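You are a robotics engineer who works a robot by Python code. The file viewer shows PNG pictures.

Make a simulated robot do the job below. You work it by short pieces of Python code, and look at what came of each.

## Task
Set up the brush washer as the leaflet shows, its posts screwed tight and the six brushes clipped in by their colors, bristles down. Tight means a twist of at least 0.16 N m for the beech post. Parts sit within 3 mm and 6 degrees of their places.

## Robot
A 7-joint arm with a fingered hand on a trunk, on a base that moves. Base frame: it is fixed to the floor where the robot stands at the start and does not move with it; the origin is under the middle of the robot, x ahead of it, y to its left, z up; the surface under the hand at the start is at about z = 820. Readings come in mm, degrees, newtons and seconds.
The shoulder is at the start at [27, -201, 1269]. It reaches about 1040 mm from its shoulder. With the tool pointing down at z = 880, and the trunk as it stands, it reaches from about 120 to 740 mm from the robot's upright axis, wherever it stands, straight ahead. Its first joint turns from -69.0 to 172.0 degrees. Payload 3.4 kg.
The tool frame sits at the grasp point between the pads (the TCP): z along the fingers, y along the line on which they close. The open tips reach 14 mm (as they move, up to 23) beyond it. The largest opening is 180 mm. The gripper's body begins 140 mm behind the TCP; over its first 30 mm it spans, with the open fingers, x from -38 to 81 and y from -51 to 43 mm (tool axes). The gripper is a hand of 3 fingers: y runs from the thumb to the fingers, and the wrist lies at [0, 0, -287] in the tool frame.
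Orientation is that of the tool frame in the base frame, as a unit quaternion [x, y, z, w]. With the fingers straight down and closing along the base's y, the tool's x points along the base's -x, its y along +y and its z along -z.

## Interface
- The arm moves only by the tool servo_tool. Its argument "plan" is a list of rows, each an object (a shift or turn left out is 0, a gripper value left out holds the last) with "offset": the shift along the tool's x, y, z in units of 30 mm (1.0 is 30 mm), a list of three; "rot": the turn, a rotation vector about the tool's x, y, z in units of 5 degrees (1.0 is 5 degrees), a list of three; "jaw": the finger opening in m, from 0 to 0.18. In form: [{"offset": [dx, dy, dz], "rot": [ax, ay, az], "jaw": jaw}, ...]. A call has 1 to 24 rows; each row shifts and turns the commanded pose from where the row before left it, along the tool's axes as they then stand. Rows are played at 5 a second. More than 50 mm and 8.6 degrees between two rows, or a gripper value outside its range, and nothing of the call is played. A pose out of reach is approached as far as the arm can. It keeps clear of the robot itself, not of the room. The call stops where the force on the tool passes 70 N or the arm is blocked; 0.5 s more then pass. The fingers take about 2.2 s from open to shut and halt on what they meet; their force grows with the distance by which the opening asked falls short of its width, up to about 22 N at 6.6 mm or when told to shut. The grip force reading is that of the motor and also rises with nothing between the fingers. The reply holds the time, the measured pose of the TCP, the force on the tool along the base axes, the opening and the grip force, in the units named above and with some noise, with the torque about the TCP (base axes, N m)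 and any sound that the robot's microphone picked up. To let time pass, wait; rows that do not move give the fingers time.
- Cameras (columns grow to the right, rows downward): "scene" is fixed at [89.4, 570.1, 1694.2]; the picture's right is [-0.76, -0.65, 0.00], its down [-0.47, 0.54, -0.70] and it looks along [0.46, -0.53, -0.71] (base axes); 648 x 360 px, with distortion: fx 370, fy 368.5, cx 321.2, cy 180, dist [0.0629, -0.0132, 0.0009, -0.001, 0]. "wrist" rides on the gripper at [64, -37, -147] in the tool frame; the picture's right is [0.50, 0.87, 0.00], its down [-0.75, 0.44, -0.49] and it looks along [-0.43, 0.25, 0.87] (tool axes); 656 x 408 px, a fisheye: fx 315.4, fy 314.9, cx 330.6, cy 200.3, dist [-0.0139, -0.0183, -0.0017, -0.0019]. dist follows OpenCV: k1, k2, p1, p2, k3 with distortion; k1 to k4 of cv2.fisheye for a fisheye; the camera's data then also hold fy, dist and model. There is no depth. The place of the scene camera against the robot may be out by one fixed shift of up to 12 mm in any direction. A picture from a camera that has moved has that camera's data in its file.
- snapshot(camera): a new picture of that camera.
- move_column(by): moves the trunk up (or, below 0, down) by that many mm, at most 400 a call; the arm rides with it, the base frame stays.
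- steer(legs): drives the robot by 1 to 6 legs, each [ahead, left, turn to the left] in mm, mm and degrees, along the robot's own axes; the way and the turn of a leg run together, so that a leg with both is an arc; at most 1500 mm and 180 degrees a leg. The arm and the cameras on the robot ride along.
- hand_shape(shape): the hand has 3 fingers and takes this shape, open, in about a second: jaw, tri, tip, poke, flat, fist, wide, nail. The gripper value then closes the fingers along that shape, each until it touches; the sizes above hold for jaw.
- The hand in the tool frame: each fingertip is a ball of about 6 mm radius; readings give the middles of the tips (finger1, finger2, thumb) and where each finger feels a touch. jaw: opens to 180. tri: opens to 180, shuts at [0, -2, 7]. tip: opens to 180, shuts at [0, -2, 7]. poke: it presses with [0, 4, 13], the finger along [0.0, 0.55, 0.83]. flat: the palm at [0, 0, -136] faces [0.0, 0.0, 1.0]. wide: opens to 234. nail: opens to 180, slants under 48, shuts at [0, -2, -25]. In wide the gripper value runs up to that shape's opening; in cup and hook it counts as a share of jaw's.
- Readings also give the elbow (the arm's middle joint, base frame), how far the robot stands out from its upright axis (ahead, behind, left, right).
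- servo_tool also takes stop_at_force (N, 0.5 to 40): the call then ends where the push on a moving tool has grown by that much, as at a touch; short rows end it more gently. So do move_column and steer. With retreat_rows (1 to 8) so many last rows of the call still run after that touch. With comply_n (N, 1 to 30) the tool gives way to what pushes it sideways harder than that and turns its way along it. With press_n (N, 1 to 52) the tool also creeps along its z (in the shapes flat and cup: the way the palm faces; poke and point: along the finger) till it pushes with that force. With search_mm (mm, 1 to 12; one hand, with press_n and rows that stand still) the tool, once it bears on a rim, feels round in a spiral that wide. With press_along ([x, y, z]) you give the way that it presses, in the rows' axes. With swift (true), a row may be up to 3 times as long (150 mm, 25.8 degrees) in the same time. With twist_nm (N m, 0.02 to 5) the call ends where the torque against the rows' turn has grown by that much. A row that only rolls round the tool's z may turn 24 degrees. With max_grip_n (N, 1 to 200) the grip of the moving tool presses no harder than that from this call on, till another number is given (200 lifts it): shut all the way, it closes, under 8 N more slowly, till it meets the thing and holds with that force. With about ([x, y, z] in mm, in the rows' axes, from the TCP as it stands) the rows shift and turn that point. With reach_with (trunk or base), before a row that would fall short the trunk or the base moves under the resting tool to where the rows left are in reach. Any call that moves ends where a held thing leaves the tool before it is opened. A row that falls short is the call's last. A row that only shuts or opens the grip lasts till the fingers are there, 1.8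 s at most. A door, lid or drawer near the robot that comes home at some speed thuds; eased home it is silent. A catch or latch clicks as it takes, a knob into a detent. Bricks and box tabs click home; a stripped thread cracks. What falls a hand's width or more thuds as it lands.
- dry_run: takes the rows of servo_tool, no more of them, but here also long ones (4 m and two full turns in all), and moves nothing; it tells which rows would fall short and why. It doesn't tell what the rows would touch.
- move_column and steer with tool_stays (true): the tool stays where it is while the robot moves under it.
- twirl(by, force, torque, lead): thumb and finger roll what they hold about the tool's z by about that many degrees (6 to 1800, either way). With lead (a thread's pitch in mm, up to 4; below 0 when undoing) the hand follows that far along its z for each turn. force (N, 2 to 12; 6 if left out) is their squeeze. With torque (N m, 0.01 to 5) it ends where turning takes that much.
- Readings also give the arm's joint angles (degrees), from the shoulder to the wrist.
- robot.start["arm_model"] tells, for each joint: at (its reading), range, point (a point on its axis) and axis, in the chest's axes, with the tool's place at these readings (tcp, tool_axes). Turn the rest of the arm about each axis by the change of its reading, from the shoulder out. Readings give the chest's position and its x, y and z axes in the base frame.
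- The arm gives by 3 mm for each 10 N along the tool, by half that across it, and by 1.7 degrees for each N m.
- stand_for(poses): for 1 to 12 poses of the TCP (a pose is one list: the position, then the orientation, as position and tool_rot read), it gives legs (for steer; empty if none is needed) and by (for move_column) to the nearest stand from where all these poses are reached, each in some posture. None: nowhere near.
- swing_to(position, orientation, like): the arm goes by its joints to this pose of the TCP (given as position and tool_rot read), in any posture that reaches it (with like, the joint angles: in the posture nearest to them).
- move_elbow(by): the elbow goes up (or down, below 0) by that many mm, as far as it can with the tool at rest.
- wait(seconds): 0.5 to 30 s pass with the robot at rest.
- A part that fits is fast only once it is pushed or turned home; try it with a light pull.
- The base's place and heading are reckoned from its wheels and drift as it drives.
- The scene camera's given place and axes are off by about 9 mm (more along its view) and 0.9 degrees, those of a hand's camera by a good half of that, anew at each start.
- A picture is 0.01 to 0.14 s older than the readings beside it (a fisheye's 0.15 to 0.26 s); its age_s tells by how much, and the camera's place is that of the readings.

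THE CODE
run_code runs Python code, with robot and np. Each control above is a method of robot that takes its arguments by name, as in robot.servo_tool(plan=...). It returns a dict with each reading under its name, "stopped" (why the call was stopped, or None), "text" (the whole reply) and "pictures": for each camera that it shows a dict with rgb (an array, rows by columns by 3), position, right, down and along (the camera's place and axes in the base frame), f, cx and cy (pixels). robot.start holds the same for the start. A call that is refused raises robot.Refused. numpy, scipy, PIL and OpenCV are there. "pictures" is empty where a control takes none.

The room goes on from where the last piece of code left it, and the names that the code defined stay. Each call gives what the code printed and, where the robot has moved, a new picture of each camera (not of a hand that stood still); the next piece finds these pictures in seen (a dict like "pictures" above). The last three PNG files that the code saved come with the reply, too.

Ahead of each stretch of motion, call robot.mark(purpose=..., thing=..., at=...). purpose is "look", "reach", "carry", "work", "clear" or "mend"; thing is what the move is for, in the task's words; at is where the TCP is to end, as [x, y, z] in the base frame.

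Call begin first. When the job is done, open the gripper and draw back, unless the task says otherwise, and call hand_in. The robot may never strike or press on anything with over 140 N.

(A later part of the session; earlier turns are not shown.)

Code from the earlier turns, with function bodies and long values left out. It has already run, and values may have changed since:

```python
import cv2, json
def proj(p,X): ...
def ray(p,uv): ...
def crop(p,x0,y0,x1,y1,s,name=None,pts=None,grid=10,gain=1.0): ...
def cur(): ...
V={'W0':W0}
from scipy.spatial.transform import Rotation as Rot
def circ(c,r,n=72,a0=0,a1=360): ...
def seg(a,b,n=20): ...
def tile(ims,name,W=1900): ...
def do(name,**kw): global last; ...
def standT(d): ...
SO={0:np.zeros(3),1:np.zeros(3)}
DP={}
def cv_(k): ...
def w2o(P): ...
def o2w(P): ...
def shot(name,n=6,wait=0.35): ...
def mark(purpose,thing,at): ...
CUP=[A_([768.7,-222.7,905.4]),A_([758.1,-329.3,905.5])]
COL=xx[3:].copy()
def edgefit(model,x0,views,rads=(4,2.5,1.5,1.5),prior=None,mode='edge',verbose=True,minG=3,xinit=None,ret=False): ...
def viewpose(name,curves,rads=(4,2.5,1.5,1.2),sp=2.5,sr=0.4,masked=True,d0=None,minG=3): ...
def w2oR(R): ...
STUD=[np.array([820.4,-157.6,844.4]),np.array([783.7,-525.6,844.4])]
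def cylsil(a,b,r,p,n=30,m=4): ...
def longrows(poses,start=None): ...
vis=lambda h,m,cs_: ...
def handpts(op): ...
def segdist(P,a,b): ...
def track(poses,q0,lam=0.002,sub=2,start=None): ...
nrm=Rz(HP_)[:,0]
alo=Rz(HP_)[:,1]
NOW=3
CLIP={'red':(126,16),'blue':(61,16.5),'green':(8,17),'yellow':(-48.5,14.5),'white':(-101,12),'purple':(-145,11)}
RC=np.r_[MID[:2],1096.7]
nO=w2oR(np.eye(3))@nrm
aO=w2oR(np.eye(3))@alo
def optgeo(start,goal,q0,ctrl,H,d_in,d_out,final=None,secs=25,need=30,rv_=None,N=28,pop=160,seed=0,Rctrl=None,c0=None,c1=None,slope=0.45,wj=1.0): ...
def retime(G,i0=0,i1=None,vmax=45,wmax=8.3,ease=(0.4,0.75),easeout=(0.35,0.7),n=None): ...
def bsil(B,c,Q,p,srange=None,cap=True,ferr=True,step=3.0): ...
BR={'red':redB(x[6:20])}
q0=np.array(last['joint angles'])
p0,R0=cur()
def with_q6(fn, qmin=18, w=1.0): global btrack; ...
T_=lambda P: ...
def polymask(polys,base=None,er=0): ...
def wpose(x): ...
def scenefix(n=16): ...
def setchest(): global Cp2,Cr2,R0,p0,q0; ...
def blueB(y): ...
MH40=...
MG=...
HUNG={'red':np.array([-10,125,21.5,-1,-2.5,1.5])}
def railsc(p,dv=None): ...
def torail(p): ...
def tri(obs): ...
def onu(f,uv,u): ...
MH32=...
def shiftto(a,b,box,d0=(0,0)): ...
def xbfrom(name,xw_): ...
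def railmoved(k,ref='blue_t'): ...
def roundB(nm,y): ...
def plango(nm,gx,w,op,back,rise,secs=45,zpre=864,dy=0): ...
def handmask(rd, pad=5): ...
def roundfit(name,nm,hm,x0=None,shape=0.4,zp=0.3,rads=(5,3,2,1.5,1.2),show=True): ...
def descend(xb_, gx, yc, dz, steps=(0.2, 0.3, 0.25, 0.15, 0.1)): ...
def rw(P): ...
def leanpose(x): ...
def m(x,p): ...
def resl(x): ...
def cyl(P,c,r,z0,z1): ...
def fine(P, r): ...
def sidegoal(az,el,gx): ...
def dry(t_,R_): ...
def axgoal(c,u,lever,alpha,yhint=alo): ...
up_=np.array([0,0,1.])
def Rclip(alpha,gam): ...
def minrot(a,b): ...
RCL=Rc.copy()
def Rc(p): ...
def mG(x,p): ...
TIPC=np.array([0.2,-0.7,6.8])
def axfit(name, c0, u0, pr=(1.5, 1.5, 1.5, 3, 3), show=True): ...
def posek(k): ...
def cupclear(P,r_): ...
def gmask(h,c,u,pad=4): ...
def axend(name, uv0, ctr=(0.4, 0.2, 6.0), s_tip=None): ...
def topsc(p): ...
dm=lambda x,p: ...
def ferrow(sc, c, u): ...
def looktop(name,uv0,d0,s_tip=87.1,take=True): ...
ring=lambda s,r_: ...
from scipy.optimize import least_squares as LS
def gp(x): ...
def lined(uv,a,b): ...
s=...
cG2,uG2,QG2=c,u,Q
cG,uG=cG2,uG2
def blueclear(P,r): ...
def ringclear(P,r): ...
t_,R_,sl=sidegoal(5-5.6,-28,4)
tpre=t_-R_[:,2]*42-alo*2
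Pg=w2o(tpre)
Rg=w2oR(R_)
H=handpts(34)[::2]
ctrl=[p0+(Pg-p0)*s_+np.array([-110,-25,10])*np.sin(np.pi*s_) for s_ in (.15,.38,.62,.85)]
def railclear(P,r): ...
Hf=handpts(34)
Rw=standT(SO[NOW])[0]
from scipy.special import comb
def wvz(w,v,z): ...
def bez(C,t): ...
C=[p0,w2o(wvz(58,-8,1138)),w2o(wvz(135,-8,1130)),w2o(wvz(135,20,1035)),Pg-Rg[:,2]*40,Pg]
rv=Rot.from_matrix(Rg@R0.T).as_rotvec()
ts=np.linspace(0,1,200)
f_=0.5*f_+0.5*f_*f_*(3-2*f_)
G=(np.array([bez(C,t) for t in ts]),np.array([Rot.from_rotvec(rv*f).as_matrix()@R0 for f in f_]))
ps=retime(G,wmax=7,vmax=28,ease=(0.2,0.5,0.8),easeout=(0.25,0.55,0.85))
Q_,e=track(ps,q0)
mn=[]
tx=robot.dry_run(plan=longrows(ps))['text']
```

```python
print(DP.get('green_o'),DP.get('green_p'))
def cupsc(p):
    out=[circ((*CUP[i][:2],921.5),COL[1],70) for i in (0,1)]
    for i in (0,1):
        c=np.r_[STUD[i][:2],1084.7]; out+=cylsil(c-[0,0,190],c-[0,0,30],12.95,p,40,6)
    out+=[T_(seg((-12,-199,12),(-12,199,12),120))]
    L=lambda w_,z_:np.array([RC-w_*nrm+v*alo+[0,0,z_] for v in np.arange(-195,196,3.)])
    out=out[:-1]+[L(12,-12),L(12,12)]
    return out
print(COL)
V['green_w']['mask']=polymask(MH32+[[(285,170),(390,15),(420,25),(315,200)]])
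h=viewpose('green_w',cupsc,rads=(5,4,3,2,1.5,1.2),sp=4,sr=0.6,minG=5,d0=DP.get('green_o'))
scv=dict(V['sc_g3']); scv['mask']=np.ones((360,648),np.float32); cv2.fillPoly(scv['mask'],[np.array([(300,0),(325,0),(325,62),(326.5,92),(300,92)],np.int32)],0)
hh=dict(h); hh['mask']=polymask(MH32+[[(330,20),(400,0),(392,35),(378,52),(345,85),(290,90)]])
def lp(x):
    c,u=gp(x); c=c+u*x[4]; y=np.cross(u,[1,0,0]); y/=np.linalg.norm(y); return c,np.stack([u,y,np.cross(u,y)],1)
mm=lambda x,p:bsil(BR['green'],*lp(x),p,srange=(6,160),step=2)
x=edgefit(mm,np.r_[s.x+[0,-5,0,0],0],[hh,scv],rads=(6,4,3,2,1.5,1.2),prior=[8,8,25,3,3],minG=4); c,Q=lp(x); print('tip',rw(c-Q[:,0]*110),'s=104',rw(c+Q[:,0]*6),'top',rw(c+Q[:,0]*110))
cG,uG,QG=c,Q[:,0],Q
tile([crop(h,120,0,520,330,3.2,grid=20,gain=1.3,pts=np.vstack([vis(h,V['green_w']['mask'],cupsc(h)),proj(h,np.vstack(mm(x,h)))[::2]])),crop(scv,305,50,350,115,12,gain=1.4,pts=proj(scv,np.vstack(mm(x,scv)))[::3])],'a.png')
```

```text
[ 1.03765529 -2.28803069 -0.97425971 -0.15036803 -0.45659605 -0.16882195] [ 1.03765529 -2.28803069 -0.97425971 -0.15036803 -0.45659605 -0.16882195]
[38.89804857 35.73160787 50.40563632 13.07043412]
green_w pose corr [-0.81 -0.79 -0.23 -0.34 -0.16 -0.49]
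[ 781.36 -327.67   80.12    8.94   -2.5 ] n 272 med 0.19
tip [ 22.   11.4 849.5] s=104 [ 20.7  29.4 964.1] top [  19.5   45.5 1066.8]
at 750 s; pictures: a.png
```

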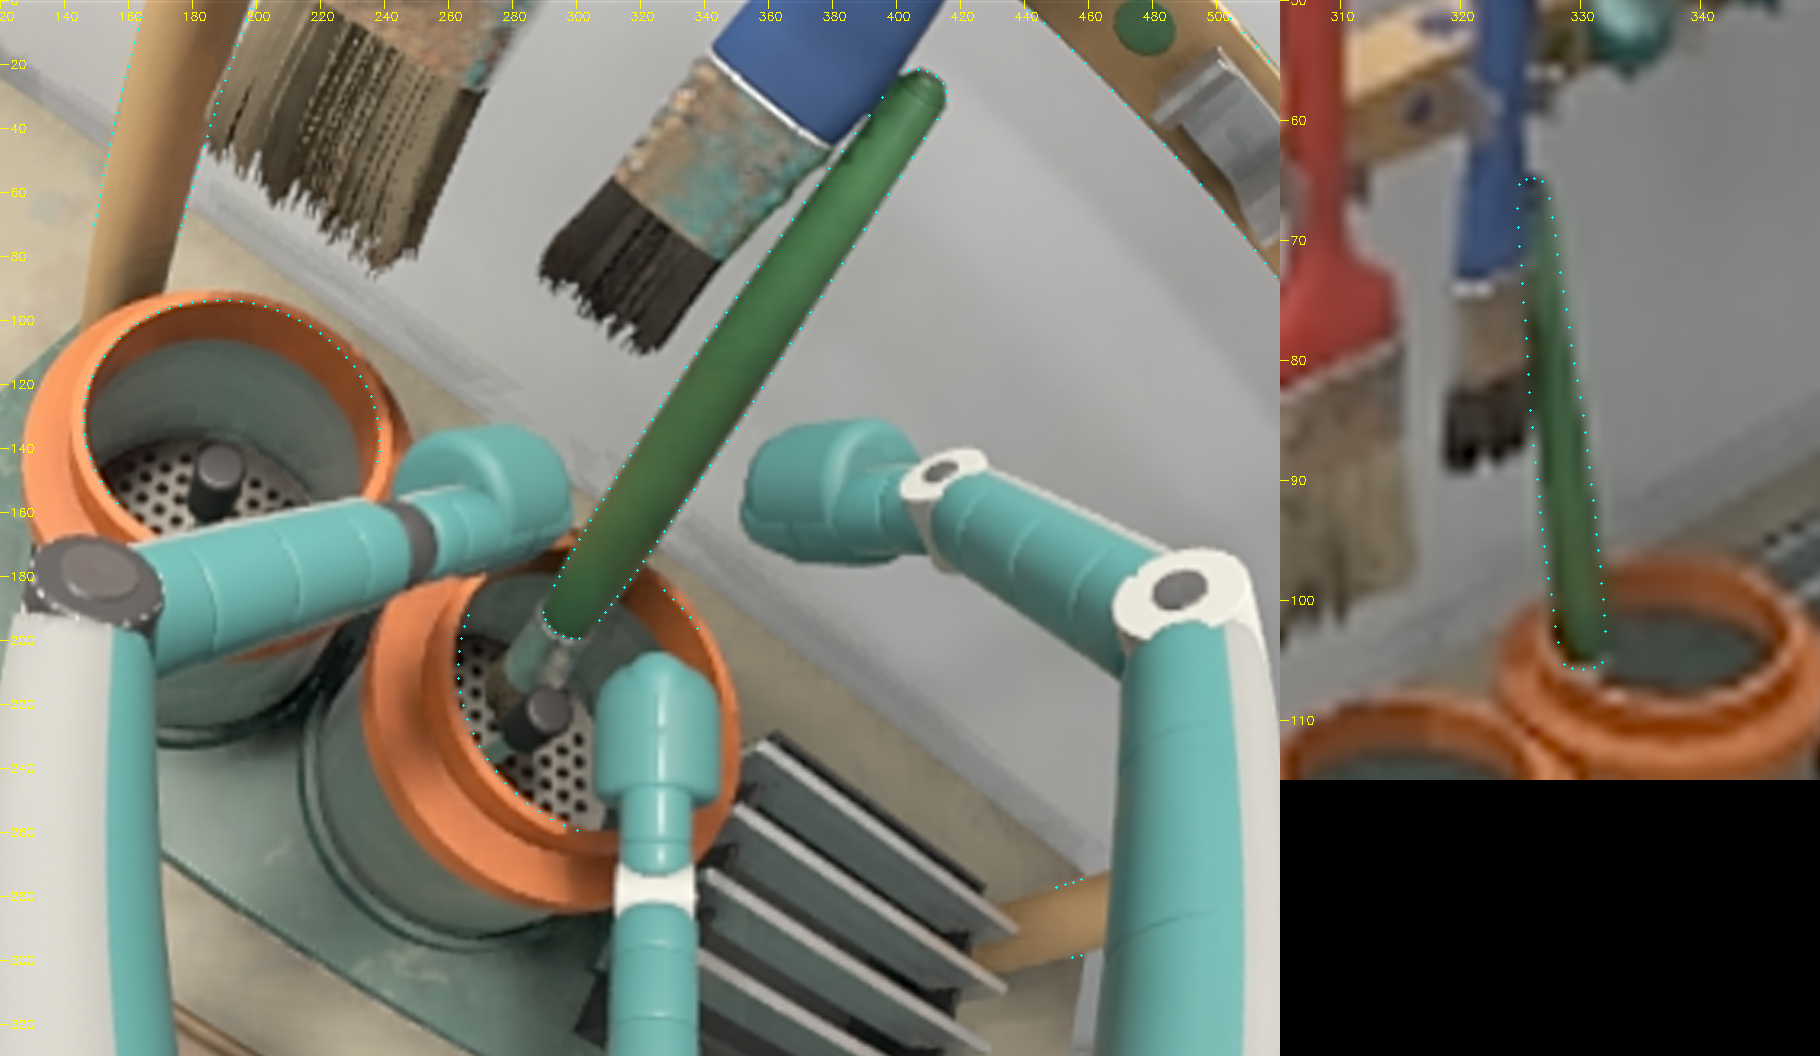

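```python
print('blue bristle end',[rw(h['position']+ray(h,[uv])[0]*((RC-24.5*nrm-h['position'])@nrm/(ray(h,[uv])[0]@nrm))) for uv in ((322,110),(290,86),(380,44))])
def pinchpose(G_,u,az,el,yc=-5.3):
    z=np.array([np.cos(np.radians(el))*np.cos(np.radians(az-5.65)),np.cos(np.radians(el))*np.sin(np.radians(az-5.65)),np.sin(np.radians(el))]); x=u-z*(u@z); x/=np.linalg.norm(x); R=np.stack([x,np.cross(z,x),z],1)
    return G_-R@np.array([0,yc,6]),R
GX=12; tP,RP=pinchpose(cG+uG*GX,uG,5,-20,yc=-6.5)
def rep(t_,R_,op,c=None,u=None):
    H=handpts(op); P=t_+H[:,:3]@R_.T; o='blue %.1f ring %.1f'%(blueclear(P,H[:,3]).min(),ringclear(P,H[:,3]).min())
    if c is not None:
        ss=np.arange(-110,111,2.); B=c+np.outer(ss,u); rr=np.interp(110-ss,[0,4,30,60,90,120,162,188,205,220],[3,4.3,5.3,6.5,7.6,7.7,7.1,6.8,6,2])
        o+=' | brush: blue %.1f knob/wall/collar %s slant %.0f'%(blueclear(B,rr).min(),np.round(cupclear(B[:60],rr[:60]),1),-np.degrees(np.arcsin(u@R_[:,2])))
    return o
for op in (40,22): print(op,rep(tP,RP,op,cG,uG))
keys=[]
def lean(tw,tv,th,azl,tz=851):
    d=-nrm*np.cos(np.radians(azl))+alo*np.sin(np.radians(azl)); u=d*np.sin(np.radians(th))+up_*np.cos(np.radians(th)); return wvz(tw,tv,tz)+u*110,u
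for tw,tv,th,azl,el,az in [(23,16,3.5,90,-20,5),(27,24,0,0,-20,5),(45,25,0,0,-20,6),(60,24,4,-30,-21,7),(55,22,13,-10,-24,7),(42,23,22,-8,-28,7),(28,24,31,-7,-32,7),(16,25.5,37,-7,-35,7),(10,26,40,-7,-36,7)]:
    c,u=lean(tw,tv,th,azl); t_,R_=pinchpose(c+u*GX,u,az,el,yc=-5.3*np.cos(np.radians(th-el))-0.5); keys.append((t_,R_)); print(rw(c+u*GX),rep(t_,R_,20,c,u))
```

```text
blue bristle end [array([ 24.5,  49. , 991.1]), array([ 24.5,  73.4, 990.8]), array([  24.5,   49.9, 1048.8])]
40 blue 9.2 ring 16.0 | brush: blue -0.9 knob/wall/collar [11.4  9.9  0.3] slant 18
22 blue 7.4 ring 19.9 | brush: blue -0.9 knob/wall/collar [11.4  9.9  0.3] slant 18
[ 23.   23.4 972.8] blue 3.1 ring 20.0 | brush: blue 14.4 knob/wall/collar [10.8 11.7  3.2] slant 20
[ 27.  24. 973.] blue 2.6 ring 18.6 | brush: blue 17.2 knob/wall/collar [10.6 12.4  4.3] slant 20
[ 45.  25. 973.] blue 11.2 ring 20.2 | brush: blue 20.2 knob/wall/collar [ 3.6 19.4 11.3] slant 20
[ 67.4  19.7 972.7] blue 30.7 ring 18.0 | brush: blue 40.1 knob/wall/collar [ 9.3 13.3  4.8] slant 25
[ 82.   17.2 969.9] blue 45.6 ring 17.8 | brush: blue 55.1 knob/wall/collar [ 6.6 11.4 -0.2] slant 37
[ 87.3  16.6 964.1] blue 52.6 ring 14.6 | brush: blue 61.8 knob/wall/collar [ 2.  14.3  0.3] slant 50
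[ 90.4  16.3 955.6] blue 55.1 ring 10.3 | brush: blue 67.7 knob/wall/collar [ 0.6 17.2 -0.1] slant 63
[ 88.9  16.6 948.4] blue 55.3 ring 5.4 | brush: blue 69.9 knob/wall/collar [0.4 7.6 0.3] slant 72
[ 87.8  16.4 944.5] blue 55.9 ring 2.9 | brush: blue 71.4 knob/wall/collar [0.1 2.1 0.1] slant 76
at 750 s; pictures: none, as the robot has not moved
```

```python
keys=[]
for tw,tv,th,azl,el,az in [(22,4,8.9,92,-20,5),(23,-5,6,90,-20,4),(29,-9,2,60,-20,2),(45,-9.5,1,30,-20,0),(60,-8.2,4,30,-21,-3),(55,-6.2,13,10,-24,-5),(42,-7.2,22,8,-28,-7),(28,-8.2,31,7,-32,-7),(16,-9.7,37,7,-35,-7),(12,-10,39,7,-36,-7)]:
    c,u=lean(tw,tv,th,azl); t_,R_=pinchpose(c+u*GX,u,az,el,yc=-5.3*np.cos(np.radians(th*np.cos(np.radians(azl))-el))-0.5); keys.append((t_,R_)); H=handpts(20); print(rw(c+u*GX),rep(t_,R_,20,c,u),'all %.1f'%fine(t_+H[:,:3]@R_.T,H[:,3]).min())
print(rep(t_,R_,28))
# approach, in the corrected frame of the last picture
t0_,R0_=h['T']; print('to go (tool)',(R0_.T@(tP-t0_)).round(1),np.degrees(Rot.from_matrix(R0_.T@RP).as_rotvec()).round(1))
rv=Rot.from_matrix(RP@R0_.T).as_rotvec(); app=[]
for s_,f in zip((.08,.25,.48,.7,.87,.96,1),(.2,.55,.85,1,1,1,1)):
    Rk=Rot.from_rotvec(rv*f).as_matrix()@R0_; d=tP-t0_; dz=RP[:,2]*(d@RP[:,2]); tk=t0_+dz*s_+(d-dz)*f; app.append((tk,Rk)); H=handpts(40); P=tk+H[:,:3]@Rk.T
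    print(rw(tk),rep(tk,Rk,40),'green %.1f'%(segdist(P,cG+uG*110,cG-uG*110)-7.6-H[:,3]).min())
```

```text
[ 21.3  22.9 971.5] blue 6.2 ring 22.2 | brush: blue 6.9 knob/wall/collar [ 9.8 12.8  4. ] slant 19 all 2.5
[ 23.    7.8 972.3] blue 11.2 ring 21.6 | brush: blue 26.4 knob/wall/collar [ 9.9 12.8  5.5] slant 19 all 11.9
[ 31.1  -5.3 972.9] blue 21.9 ring 19.0 | brush: blue 45.9 knob/wall/collar [ 8.2 14.5  7.2] slant 21 all 19.0
[ 46.8  -8.4 973. ] blue 31.4 ring 18.8 | brush: blue 51.8 knob/wall/collar [ 3.6 19.5 11.6] slant 21 all 18.9
[ 67.4  -3.9 972.7] blue 40.3 ring 20.8 | brush: blue 56.7 knob/wall/collar [ 9.4 13.3  4.8] slant 25 all 20.9
[ 82.   -1.4 969.9] blue 49.7 ring 20.9 | brush: blue 65.9 knob/wall/collar [ 6.6 11.4 -0.2] slant 37 all 21.1
[ 87.3  -0.8 964.1] blue 54.6 ring 18.9 | brush: blue 71.2 knob/wall/collar [ 2.  14.2  0.3] slant 50 all 19.2
[ 90.4  -0.5 955.6] blue 60.0 ring 15.5 | brush: blue 76.5 knob/wall/collar [ 0.6 17.2 -0.1] slant 63 all 15.9
[ 88.9  -0.8 948.4] blue 62.2 ring 10.0 | brush: blue 78.7 knob/wall/collar [0.4 7.6 0.3] slant 72 all 10.0
[ 88.2  -0.6 945.8] blue 62.9 ring 7.7 | brush: blue 79.4 knob/wall/collar [0.2 4.  0.2] slant 75 all 7.7
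blue 61.3 ring 6.9
to go (tool) [ 5.8  4.5 45.6] [-0.4  7.9 -3.2]
[ 65.2  23.5 987.6] blue 21.9 ring 27.4 green 15.3
[ 57.8  22.6 984.9] blue 15.8 ring 24.4 green 11.2
[ 47.7  22.2 981.3] blue 9.6 ring 23.0 green 6.4
[ 38.2  22.4 977.8] blue 7.6 ring 20.7 green 3.8
[ 30.9  23.  975.1] blue 8.6 ring 18.1 green 3.9
[ 27.   23.4 973.7] blue 9.0 ring 16.6 green 4.8
[ 25.3  23.5 973.1] blue 9.2 ring 16.0 green 5.1
at 750 s; pictures: none, as the robot has not moved
```

```python
GX=11; app=[(t-uG*1.0*f,R) for (t,R),f in zip(app,(.3,.6,1,1,1,1,1))]
rows=longrows(app,h['T']); rows[0]['jaw']=0.040
mark('mend','green brush',w2o(app[-1][0])); do('servo_tool',plan=rows); shot('green_x',8); DP['green_x']=DP['green_w']
V['green_x']['mask']=polymask(MH40+[[(285,250),(390,15),(450,25),(335,250)]])
h=viewpose('green_x',cupsc,rads=(4,3,2,1.5,1.2),sp=4,sr=0.6,minG=5,d0=DP['green_w']); t0_,R0_=h['T']
print('pinch point in tool',(R0_.T@(cG+uG*GX-t0_)).round(1),'axis',(R0_.T@uG).round(2),rep(t0_,R0_,40))
crop(h,140,0,520,330,4,'a.png',grid=20,gain=1.3,pts=np.vstack([vis(h,V['green_x']['mask'],cupsc(h)),proj(h,np.vstack(bsil(BR['green'],cG,QG,h,srange=(6,160),step=4)))]))
```

```text
t 752.6 stopped: None | pos [779.5, -311.4, 971.6] z [ 0.937  0.001 -0.349] y [ 0.054 -0.988  0.142] F [0.7, -1.1, 0.8] T [0.01, -0.01, 0.0] open 40.8 gf 0.0
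   q [16.0, 57.3, -12.4, 89.5, -125.7, 24.2, -94.8] tips [[23.5, 13.1, 6.6], [-22.5, 13.4, 7.9], [0.5, -26.3, 7.3]]
    {"joints allow a turn about the tool's z of": [360.0, -140.0]}
green_x pose corr [ 2.32 -3.05 -2.09 -0.01  0.42 -0.24]
pinch point in tool [-0.3 -7.9  3.9] axis [ 0.94 -0.01 -0.33] blue 9.4 ring 15.2
at 753 s; pictures: scene, wrist, a.png
```

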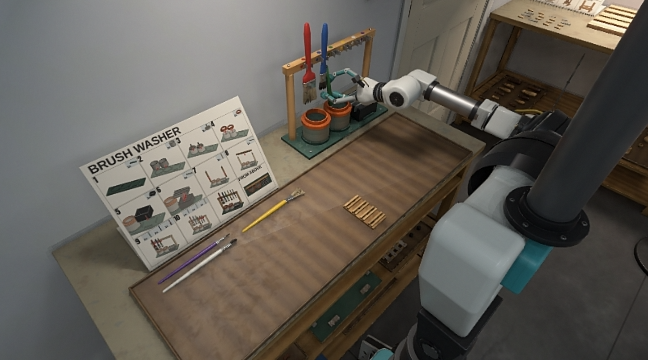

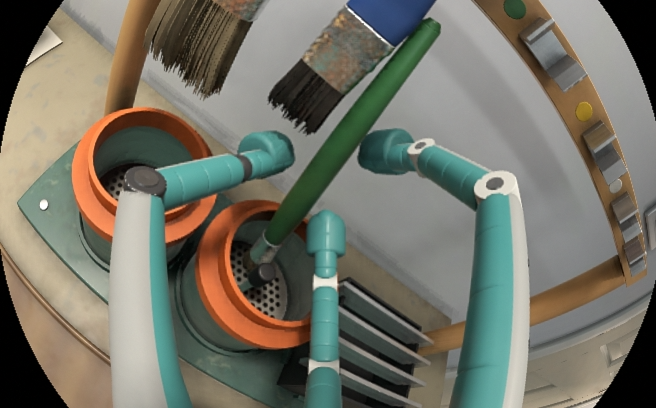

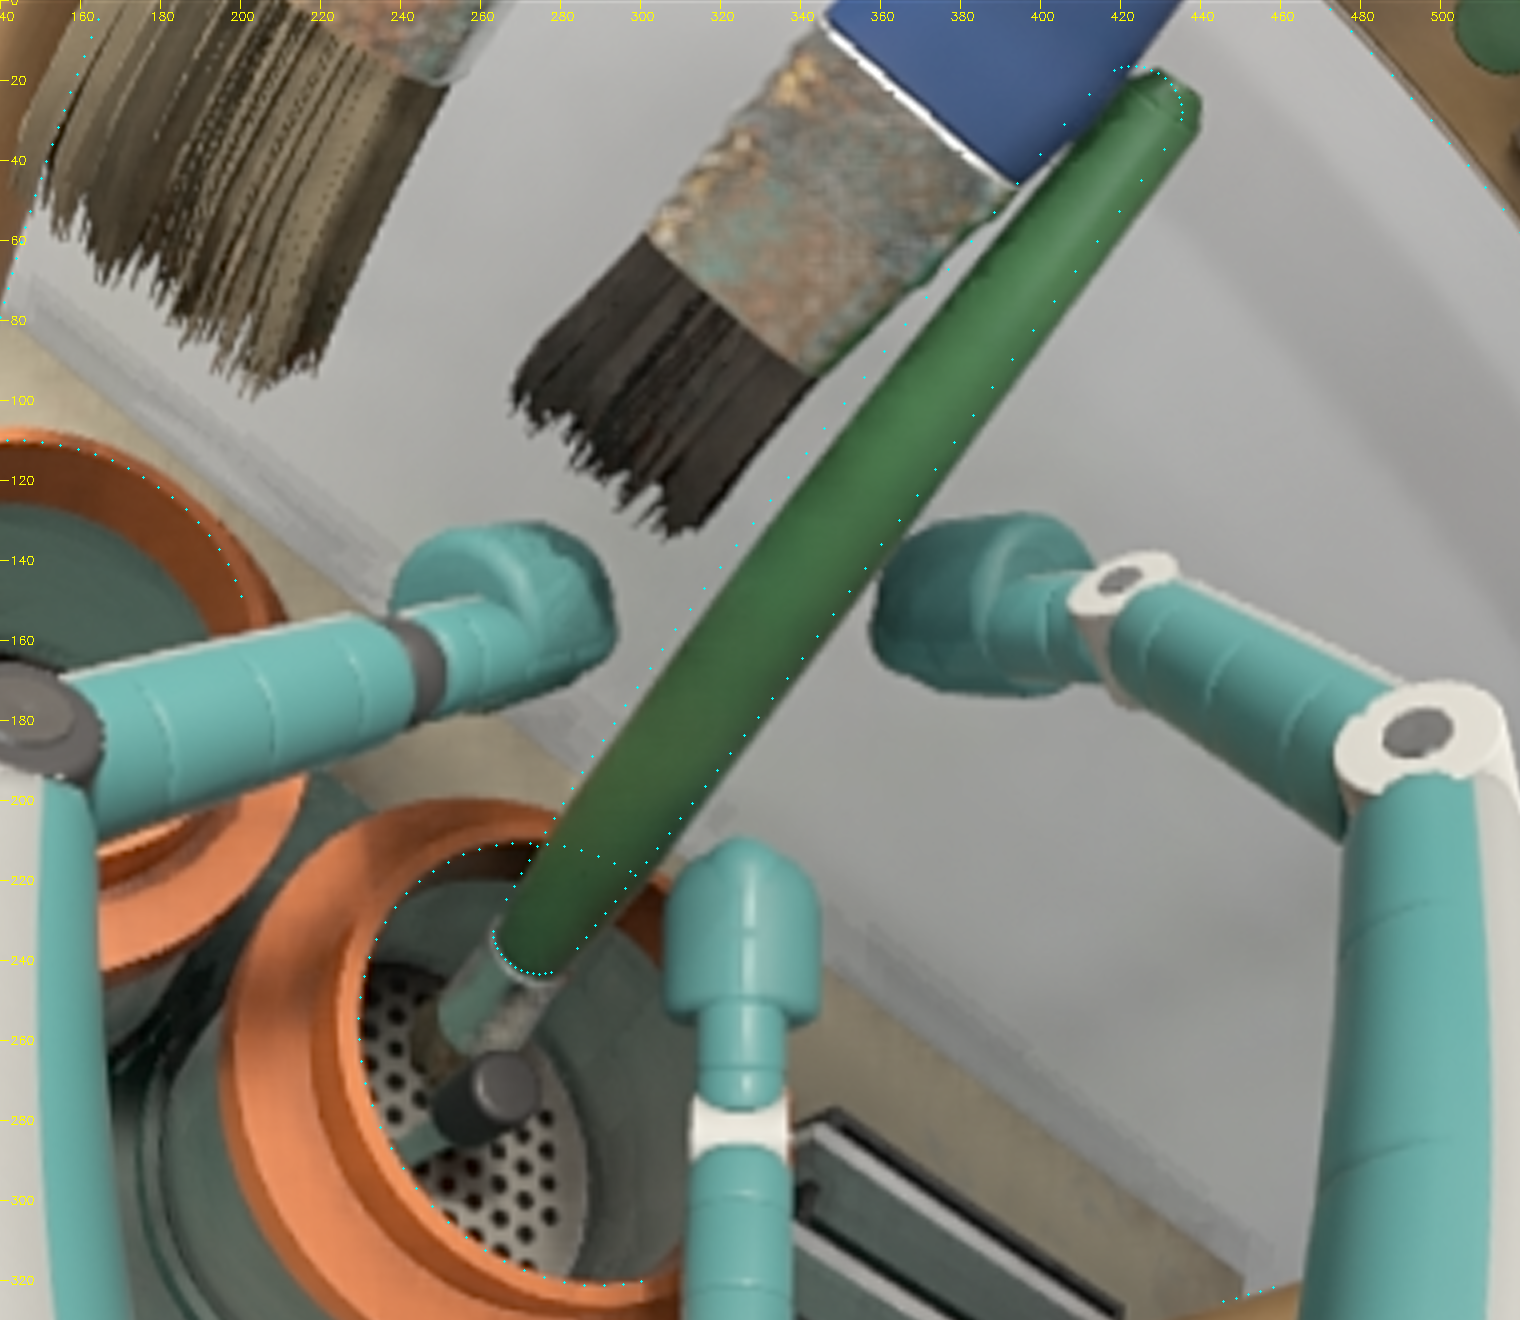

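```python
DP['green_x']=DP['green_w'].copy(); h=cv_('green_x'); t0_,R0_=h['T']
h2=dict(h); h2['mask']=polymask(MH40+[[(345,10),(425,0),(420,20),(392,50),(345,95),(270,100)]])
x2=edgefit(mm,x,[h2,scv],rads=(5,3,2,1.5,1.2),prior=[8,8,25,3,3],minG=4); c,Q=lp(x2)
for c_,u_ in ((cG,uG),(c,Q[:,0])): print(rw(c_+u_*GX),'pinch point in tool',(R0_.T@(c_+u_*GX-t0_)).round(1),'axis',(R0_.T@u_).round(2))
print(rep(t0_,R0_,40),rep(t0_,R0_,22))
crop(h,200,0,480,300,4,'a.png',grid=20,gain=1.3,pts=np.vstack([vis(h,V['green_x']['mask'],cupsc(h)),proj(h,np.vstack(bsil(BR['green'],c,Q,h,srange=(6,160),step=4)))]))
```

```text
[ 776.33 -326.25   69.62    8.89    0.03] n 277 med 0.22
[ 20.6  30.2 969. ] pinch point in tool [-1.3 -5.8  7.4] axis [ 0.95 -0.   -0.32]
[ 22.4  30.8 971.6] pinch point in tool [ 0.6 -6.3  5. ] axis [ 0.96  0.01 -0.29]
blue 8.8 ring 16.7 blue 7.0 ring 20.7
at 753 s; pictures: a.png
```

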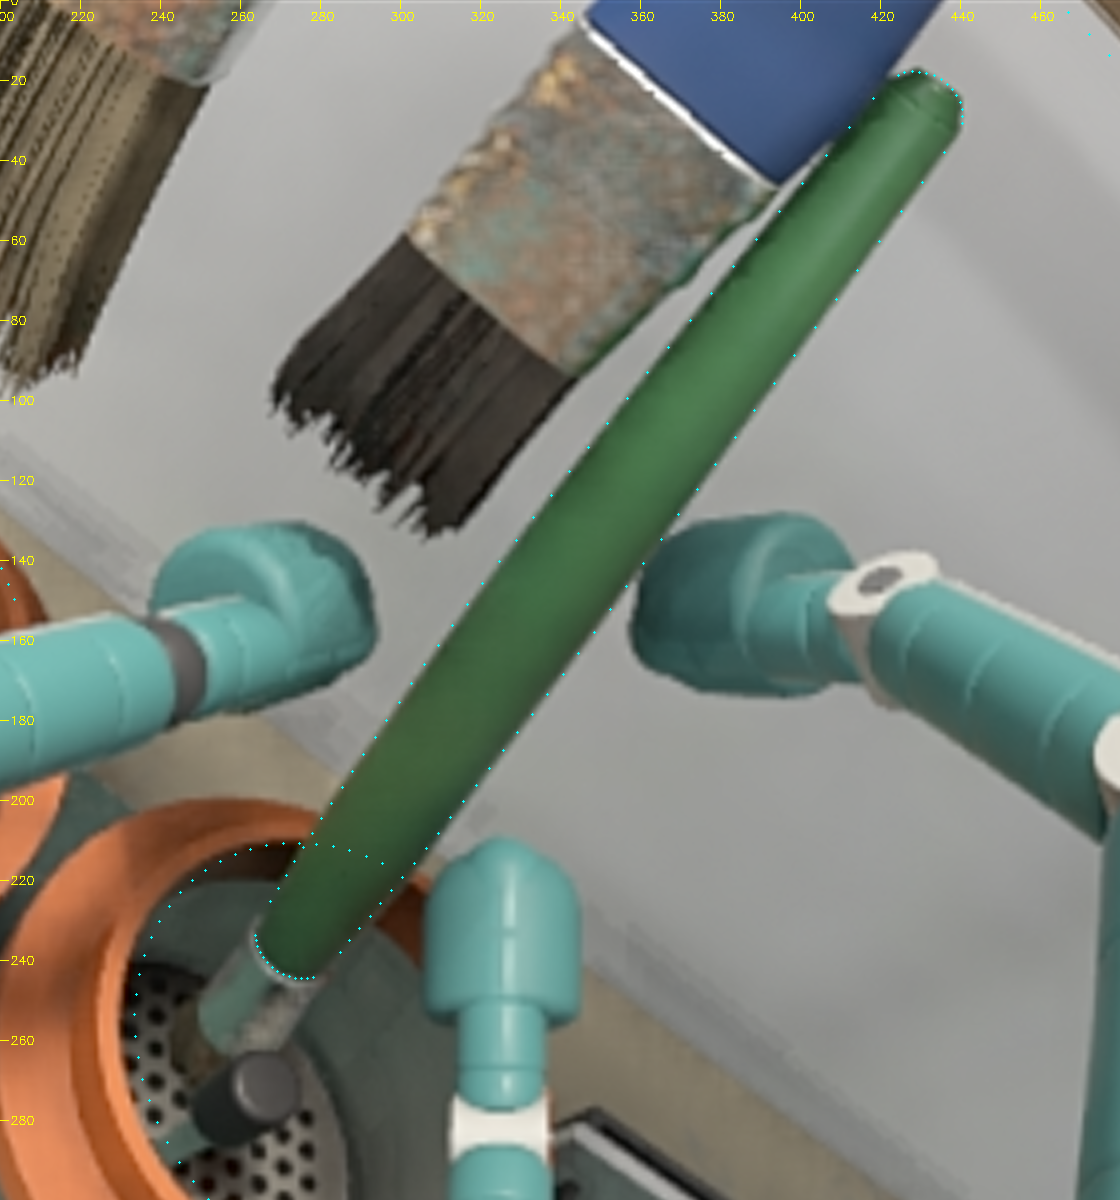

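```python
mark('mend','green brush',cur()[0]+cur()[1][:,1]*2)
do('servo_tool',plan=[{'offset':[0,1.2/30,0],'rot':[0,0,0.25],'jaw':0.030},{'offset':[0,0.8/30,0],'rot':[0,0,0.15],'jaw':0.023},{'jaw':0.017},{}],max_grip_n=3)
shot('green_y',8); DP['green_y']=DP['green_w'].copy(); h=cv_('green_y'); t0_,R0_=h['T']
h2=dict(h); h2['mask']=polymask(MG+[[(345,10),(425,0),(420,20),(392,50),(345,95),(270,100)]])
x3=edgefit(mm,x2,[h2],rads=(8,5,3,2,1.5,1.2),prior=[3,5,25,3,2],minG=4); c,Q=lp(x3)
print(rw(c-Q[:,0]*110),rw(c+Q[:,0]*110),'pinch point in tool',(R0_.T@(c+Q[:,0]*GX-t0_)).round(1),'axis',(R0_.T@Q[:,0]).round(2))
crop(h,200,0,480,300,4,'a.png',grid=20,gain=1.3,pts=proj(h,np.vstack(bsil(BR['green'],c,Q,h,srange=(6,160),step=4))))
```

```text
t 754.4 stopped: None | pos [778.9, -313.2, 973.1] z [ 0.939  0.005 -0.345] y [ 0.045 -0.993  0.11 ] F [0.5, -0.4, 1.0] T [-0.01, 0.0, -0.01] open 20.3 gf 3.2
   q [15.4, 57.2, -12.0, 89.2, -124.7, 23.7, -94.0] tips [[11.3, 7.0, 6.5], [-12.1, 7.4, 7.3], [-0.4, -16.1, 7.2]]
    {'mean force': [-0.06, -0.31, 0.17], 'touch': [[11.3, 3.3, 1.8], [-10.6, 4.6, 7.2], [-1.1, -11.8, 6.5]], "joints allow a turn about the tool's z of": [360.0, -140.0]}
[ 776.41 -325.36   60.25    8.67   -0.36] n 49 med 0.19
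[ 27.1  13.6 851.6] [  13.6   43.8 1069.1] pinch point in tool [ 1.7 -7.2  6.6] axis [ 0.96 -0.01 -0.27]
at 754 s; pictures: scene, wrist, a.png
```

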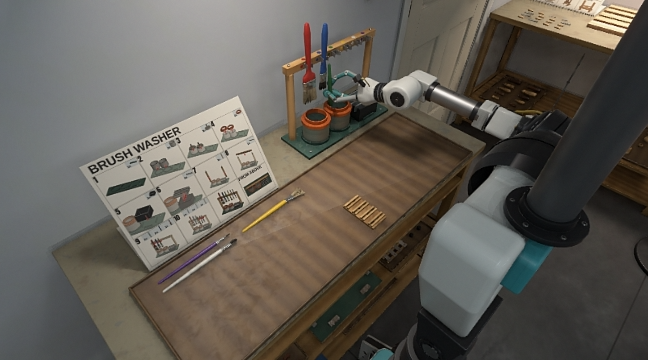

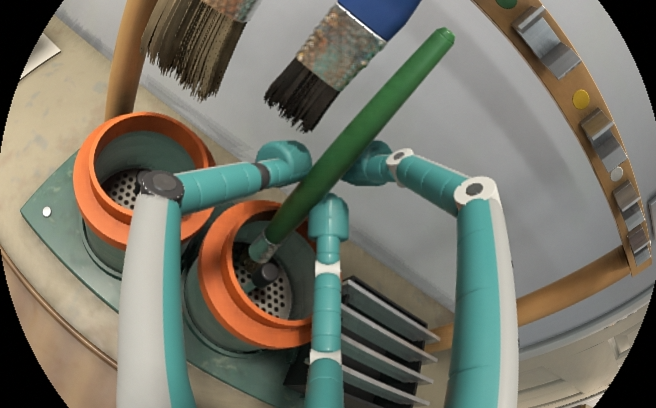

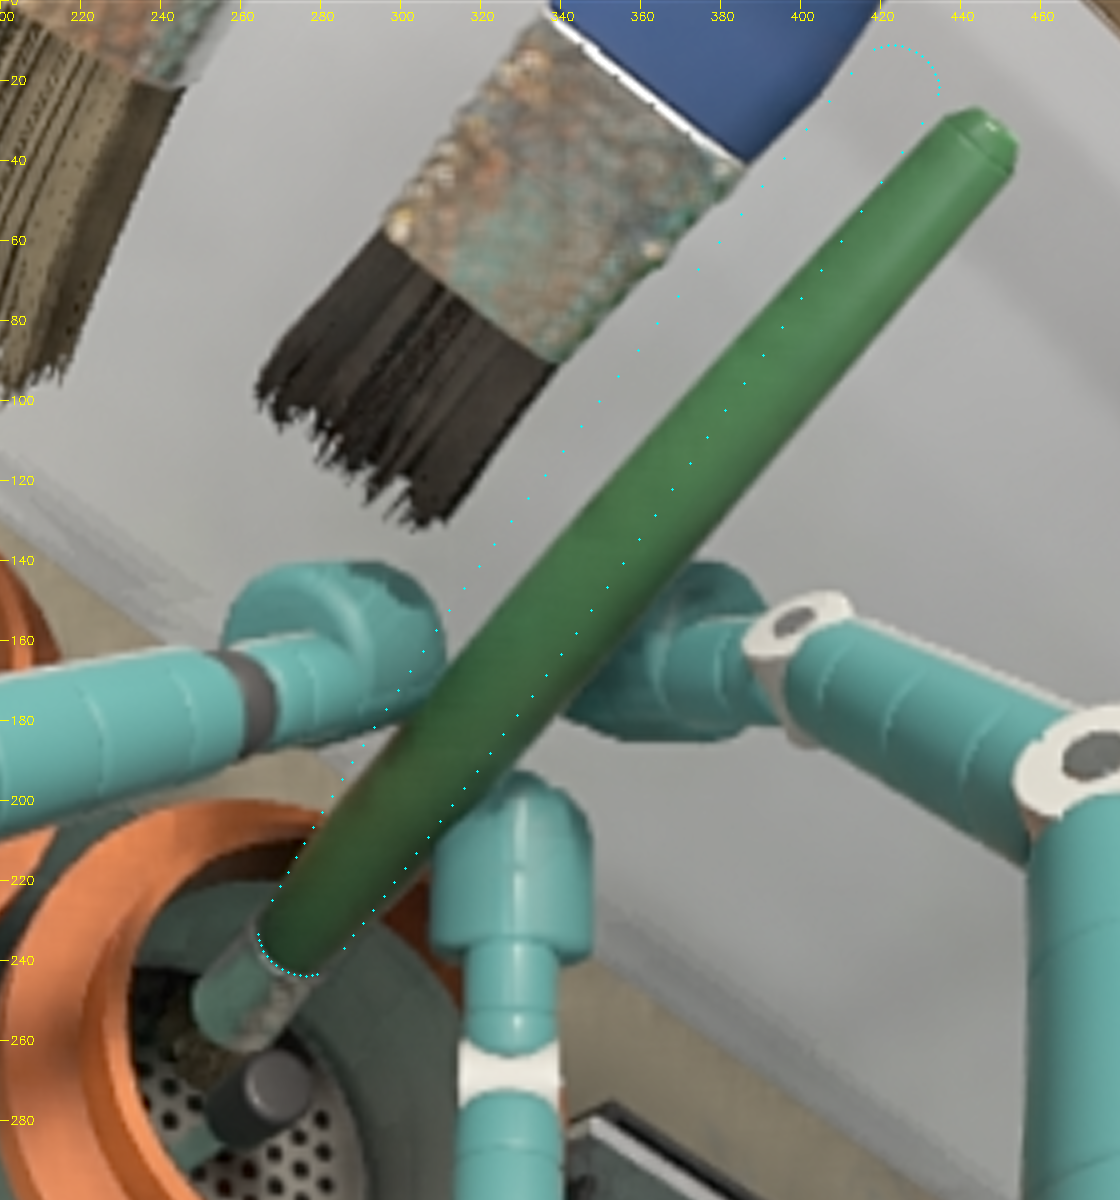

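```python
sc2=scenefix(12); sc2['position']=np.array(V['green_a']['sc']['position']); sc2['mask']=np.ones((360,648),np.float32); cv2.fillPoly(sc2['mask'],[np.array([(300,0),(326.5,0),(326.5,110),(300,110)],np.int32)],0); cv2.fillPoly(sc2['mask'],[np.array([(320,80),(345,70),(345,115),(320,115)],np.int32)],0)
def res(x):
    c,Q=lp(x); u=Q[:,0]; return np.r_[proj(h,c+u*108)[0]-[446.5,33],proj(h,c-u*53)[0]-[273,234],(R0_.T@(c+u*GX-t0_))[2]-5.2,(x[:2]-x2[:2])/5]
x3=LS(res,x2).x; h2['mask']=polymask([[(240,130),(312,130),(312,200),(240,200)],[(335,135),(420,135),(420,200),(350,260),(300,260),(305,195),(335,180)]])
x3=edgefit(mm,x3,[h2,sc2],rads=(3,2,1.5,1.2),prior=[3,3,25,3,2],minG=4); c,Q=lp(x3); uH=R0_.T@Q[:,0]; gH=R0_.T@(c+Q[:,0]*GX-t0_)
print('tip',rw(c-Q[:,0]*110),'top',rw(c+Q[:,0]*110),'pinch point in tool',gH.round(1),'axis',uH.round(2))
tile([crop(h,200,0,480,300,3,grid=20,gain=1.3,pts=proj(h,np.vstack(bsil(BR['green'],c,Q,h,srange=(6,160),step=4)))),crop(sc2,310,50,350,115,12,gain=1.4,pts=proj(sc2,np.vstack(mm(x3,sc2)))[::3])],'a.png')
```

```text
scene shift [ 0.53 -1.53]
[ 780.   -321.57   77.52    4.4    -0.98] n 176 med 0.19
tip [ 23.9  17.7 851. ] top [  21.9   34.5 1070.4] pinch point in tool [ 0.6 -4.3  3.2] axis [ 0.95  0.04 -0.32]
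at 754 s; pictures: a.png
```

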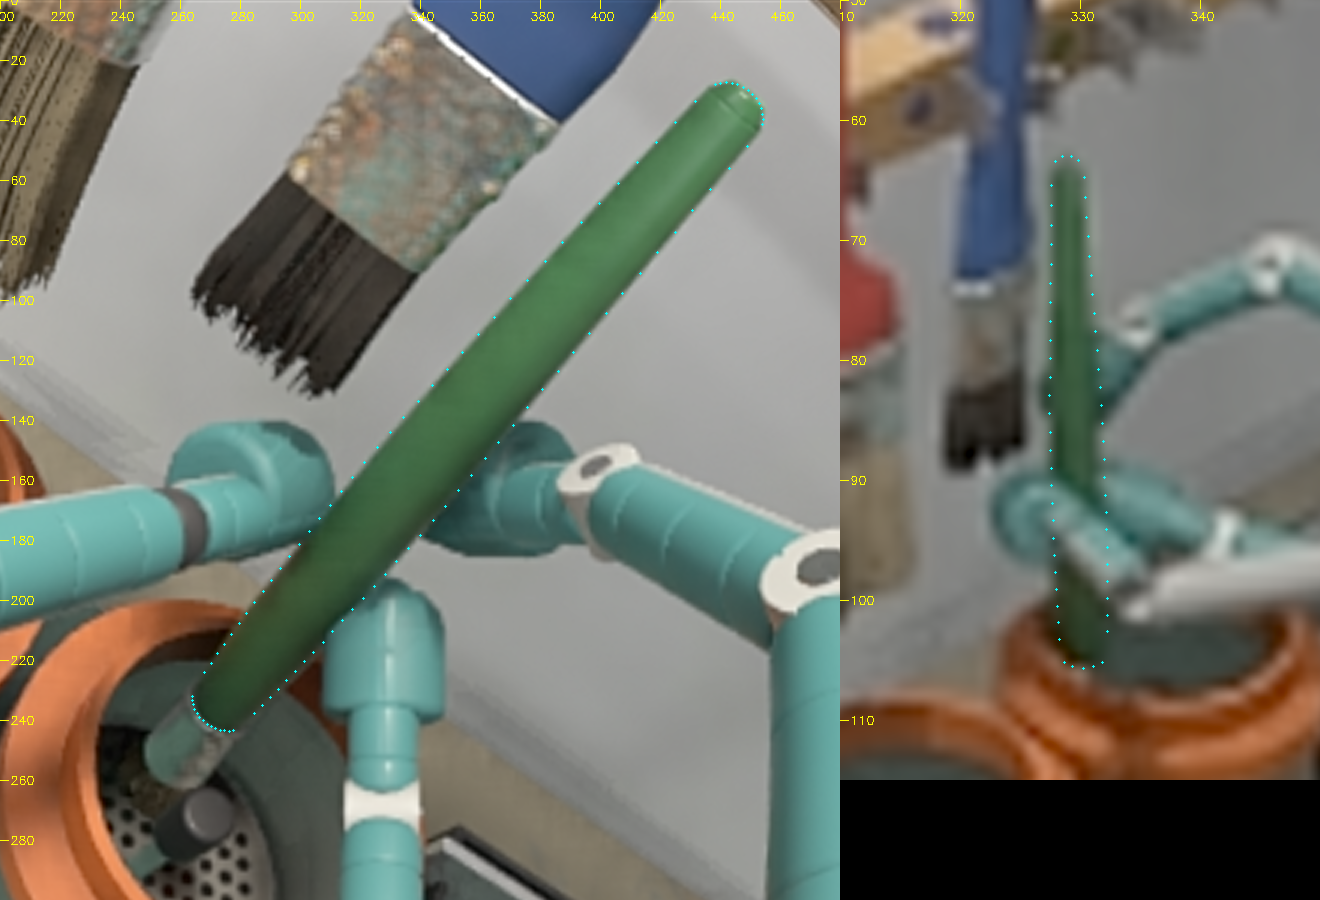

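```python
from scipy.interpolate import PchipInterpolator as PCH
keys=[(t0_,R0_)]
for i,(tw,tv,tz,th,azl,el,az) in enumerate([(24,4,853.5,4,90,-20,4),(29,-8,854,2,70,-20,2),(45,-10.5,854,1,30,-20,0),(60,-8.7,853,4,30,-21,-3),(55,-6.5,852,13,10,-24,-5),(42,-7.5,851.5,22,8,-28,-7),(28,-8.5,851.5,31,7,-32,-7),(16,-9.7,851.5,37,7,-35,-7),(12,-10,851.5,39,7,-36,-7)]):
    c_,u_=lean(tw,tv,th,azl,tz); yc=-4.3*np.cos(np.radians(th*np.cos(np.radians(azl))-el))-0.3; t_,R_=pinchpose(c_+u_*GX,u_,az,el,yc=yc)
    R_=R_@Rot.from_rotvec([0,0,np.radians(-2*max(0,1-i/5))]).as_matrix(); t_=c_+u_*GX-R_@np.array([0.6,yc,min(6,3.2+0.4*i)]); keys.append((t_,R_))
KP=np.array([k[0] for k in keys]); KR=np.array([Rot.from_matrix(k[1]@R0_.T).as_rotvec() for k in keys]); sk=np.r_[0,np.cumsum(np.linalg.norm(np.diff(KP,axis=0),axis=1)+np.degrees(np.linalg.norm(np.diff(KR,axis=0),axis=1)))]
ss=np.linspace(0,sk[-1],200); G=(PCH(sk,KP)(ss),np.array([Rot.from_rotvec(r).as_matrix()@R0_ for r in PCH(sk,KR)(ss)]))
ps=retime(G,vmax=10,wmax=3,ease=(0.3,0.7),easeout=(0.4,0.75)); print(len(ps))
for t_,R_ in ps: print(rw(t_),rep(t_,R_,20))
rows=longrows(ps,h['T']); tx=robot.dry_run(plan=rows)['text']; print(tx[:30])
if tx.startswith('every'):
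    mark('mend','green brush',w2o(ps[-1][0])); do('servo_tool',plan=rows); shot('green_z',8); DP['green_z']=DP['green_p'].copy(); h=cv_('green_z')
    y=np.cross(u_,[1,0,0]); y/=np.linalg.norm(y); sc3=scenefix(12); sc3['position']=np.array(V['green_a']['sc']['position']); Q_=np.stack([u_,y,np.cross(u_,y)],1)
    tile([crop(h,200,50,480,350,3.5,grid=20,gain=1.3,pts=proj(h,np.vstack(bsil(BR['green'],c_,Q_,h,srange=(6,160),step=4)))),crop(sc3,315,65,385,125,12,gain=1.4,pts=proj(sc3,np.vstack(bsil(BR['green'],c_,Q_,sc3,srange=(6,160),step=6))))],'a.png')
```

```text
16
[ 25.5  19.5 973.3] blue 5.8 ring 19.4
[ 25.9  13.1 974.6] blue 5.3 ring 21.0
[ 27.6   3.9 975.4] blue 9.1 ring 22.2
[ 30.8  -4.9 975.8] blue 15.7 ring 20.6
[ 37.8 -10.5 975.9] blue 21.9 ring 20.0
[ 46.8 -13.2 975.9] blue 27.8 ring 19.8
[ 56.1 -13.4 975.8] blue 33.1 ring 20.3
[ 65.1 -10.6 975.4] blue 36.5 ring 20.6
[ 74.1  -8.  974.7] blue 40.5 ring 20.7
[ 82.9  -6.  972.9] blue 46.2 ring 19.9
[ 88.6  -4.6 970.1] blue 50.5 ring 19.1
[ 91.3  -3.9 966.8] blue 53.3 ring 17.7
[ 94.1  -3.1 961.9] blue 57.2 ring 15.9
[ 95.   -2.4 956. ] blue 60.6 ring 13.4
[ 93.8  -1.9 951.3] blue 62.1 ring 9.4
[ 92.9  -1.5 948.6] blue 62.9 ring 6.8
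every row is in reach
fingerti
t 758.1 stopped: None | pos [709.3, -330.2, 949.9] z [ 0.789 -0.168 -0.591] y [-0.212 -0.977 -0.005] F [0.0, 2.3, 3.9] T [0.05, 0.01, 0.04] open 19.1 gf 2.9
   q [9.6, 52.5, 2.8, 102.7, -141.2, 56.4, -71.1] tips [[10.3, 4.9, 6.2], [-11.4, 7.7, 5.8], [0.0, -13.8, 6.5]]
    {'touch': [None, [-8.5, 4.1, 7.2], [-1.2, -10.1, 6.5]], "joints allow a turn about the tool's z of": [300.0, -130.0]}
scene shift [ 0.54 -1.53]
at 758 s; pictures: scene, wrist, a.png
```

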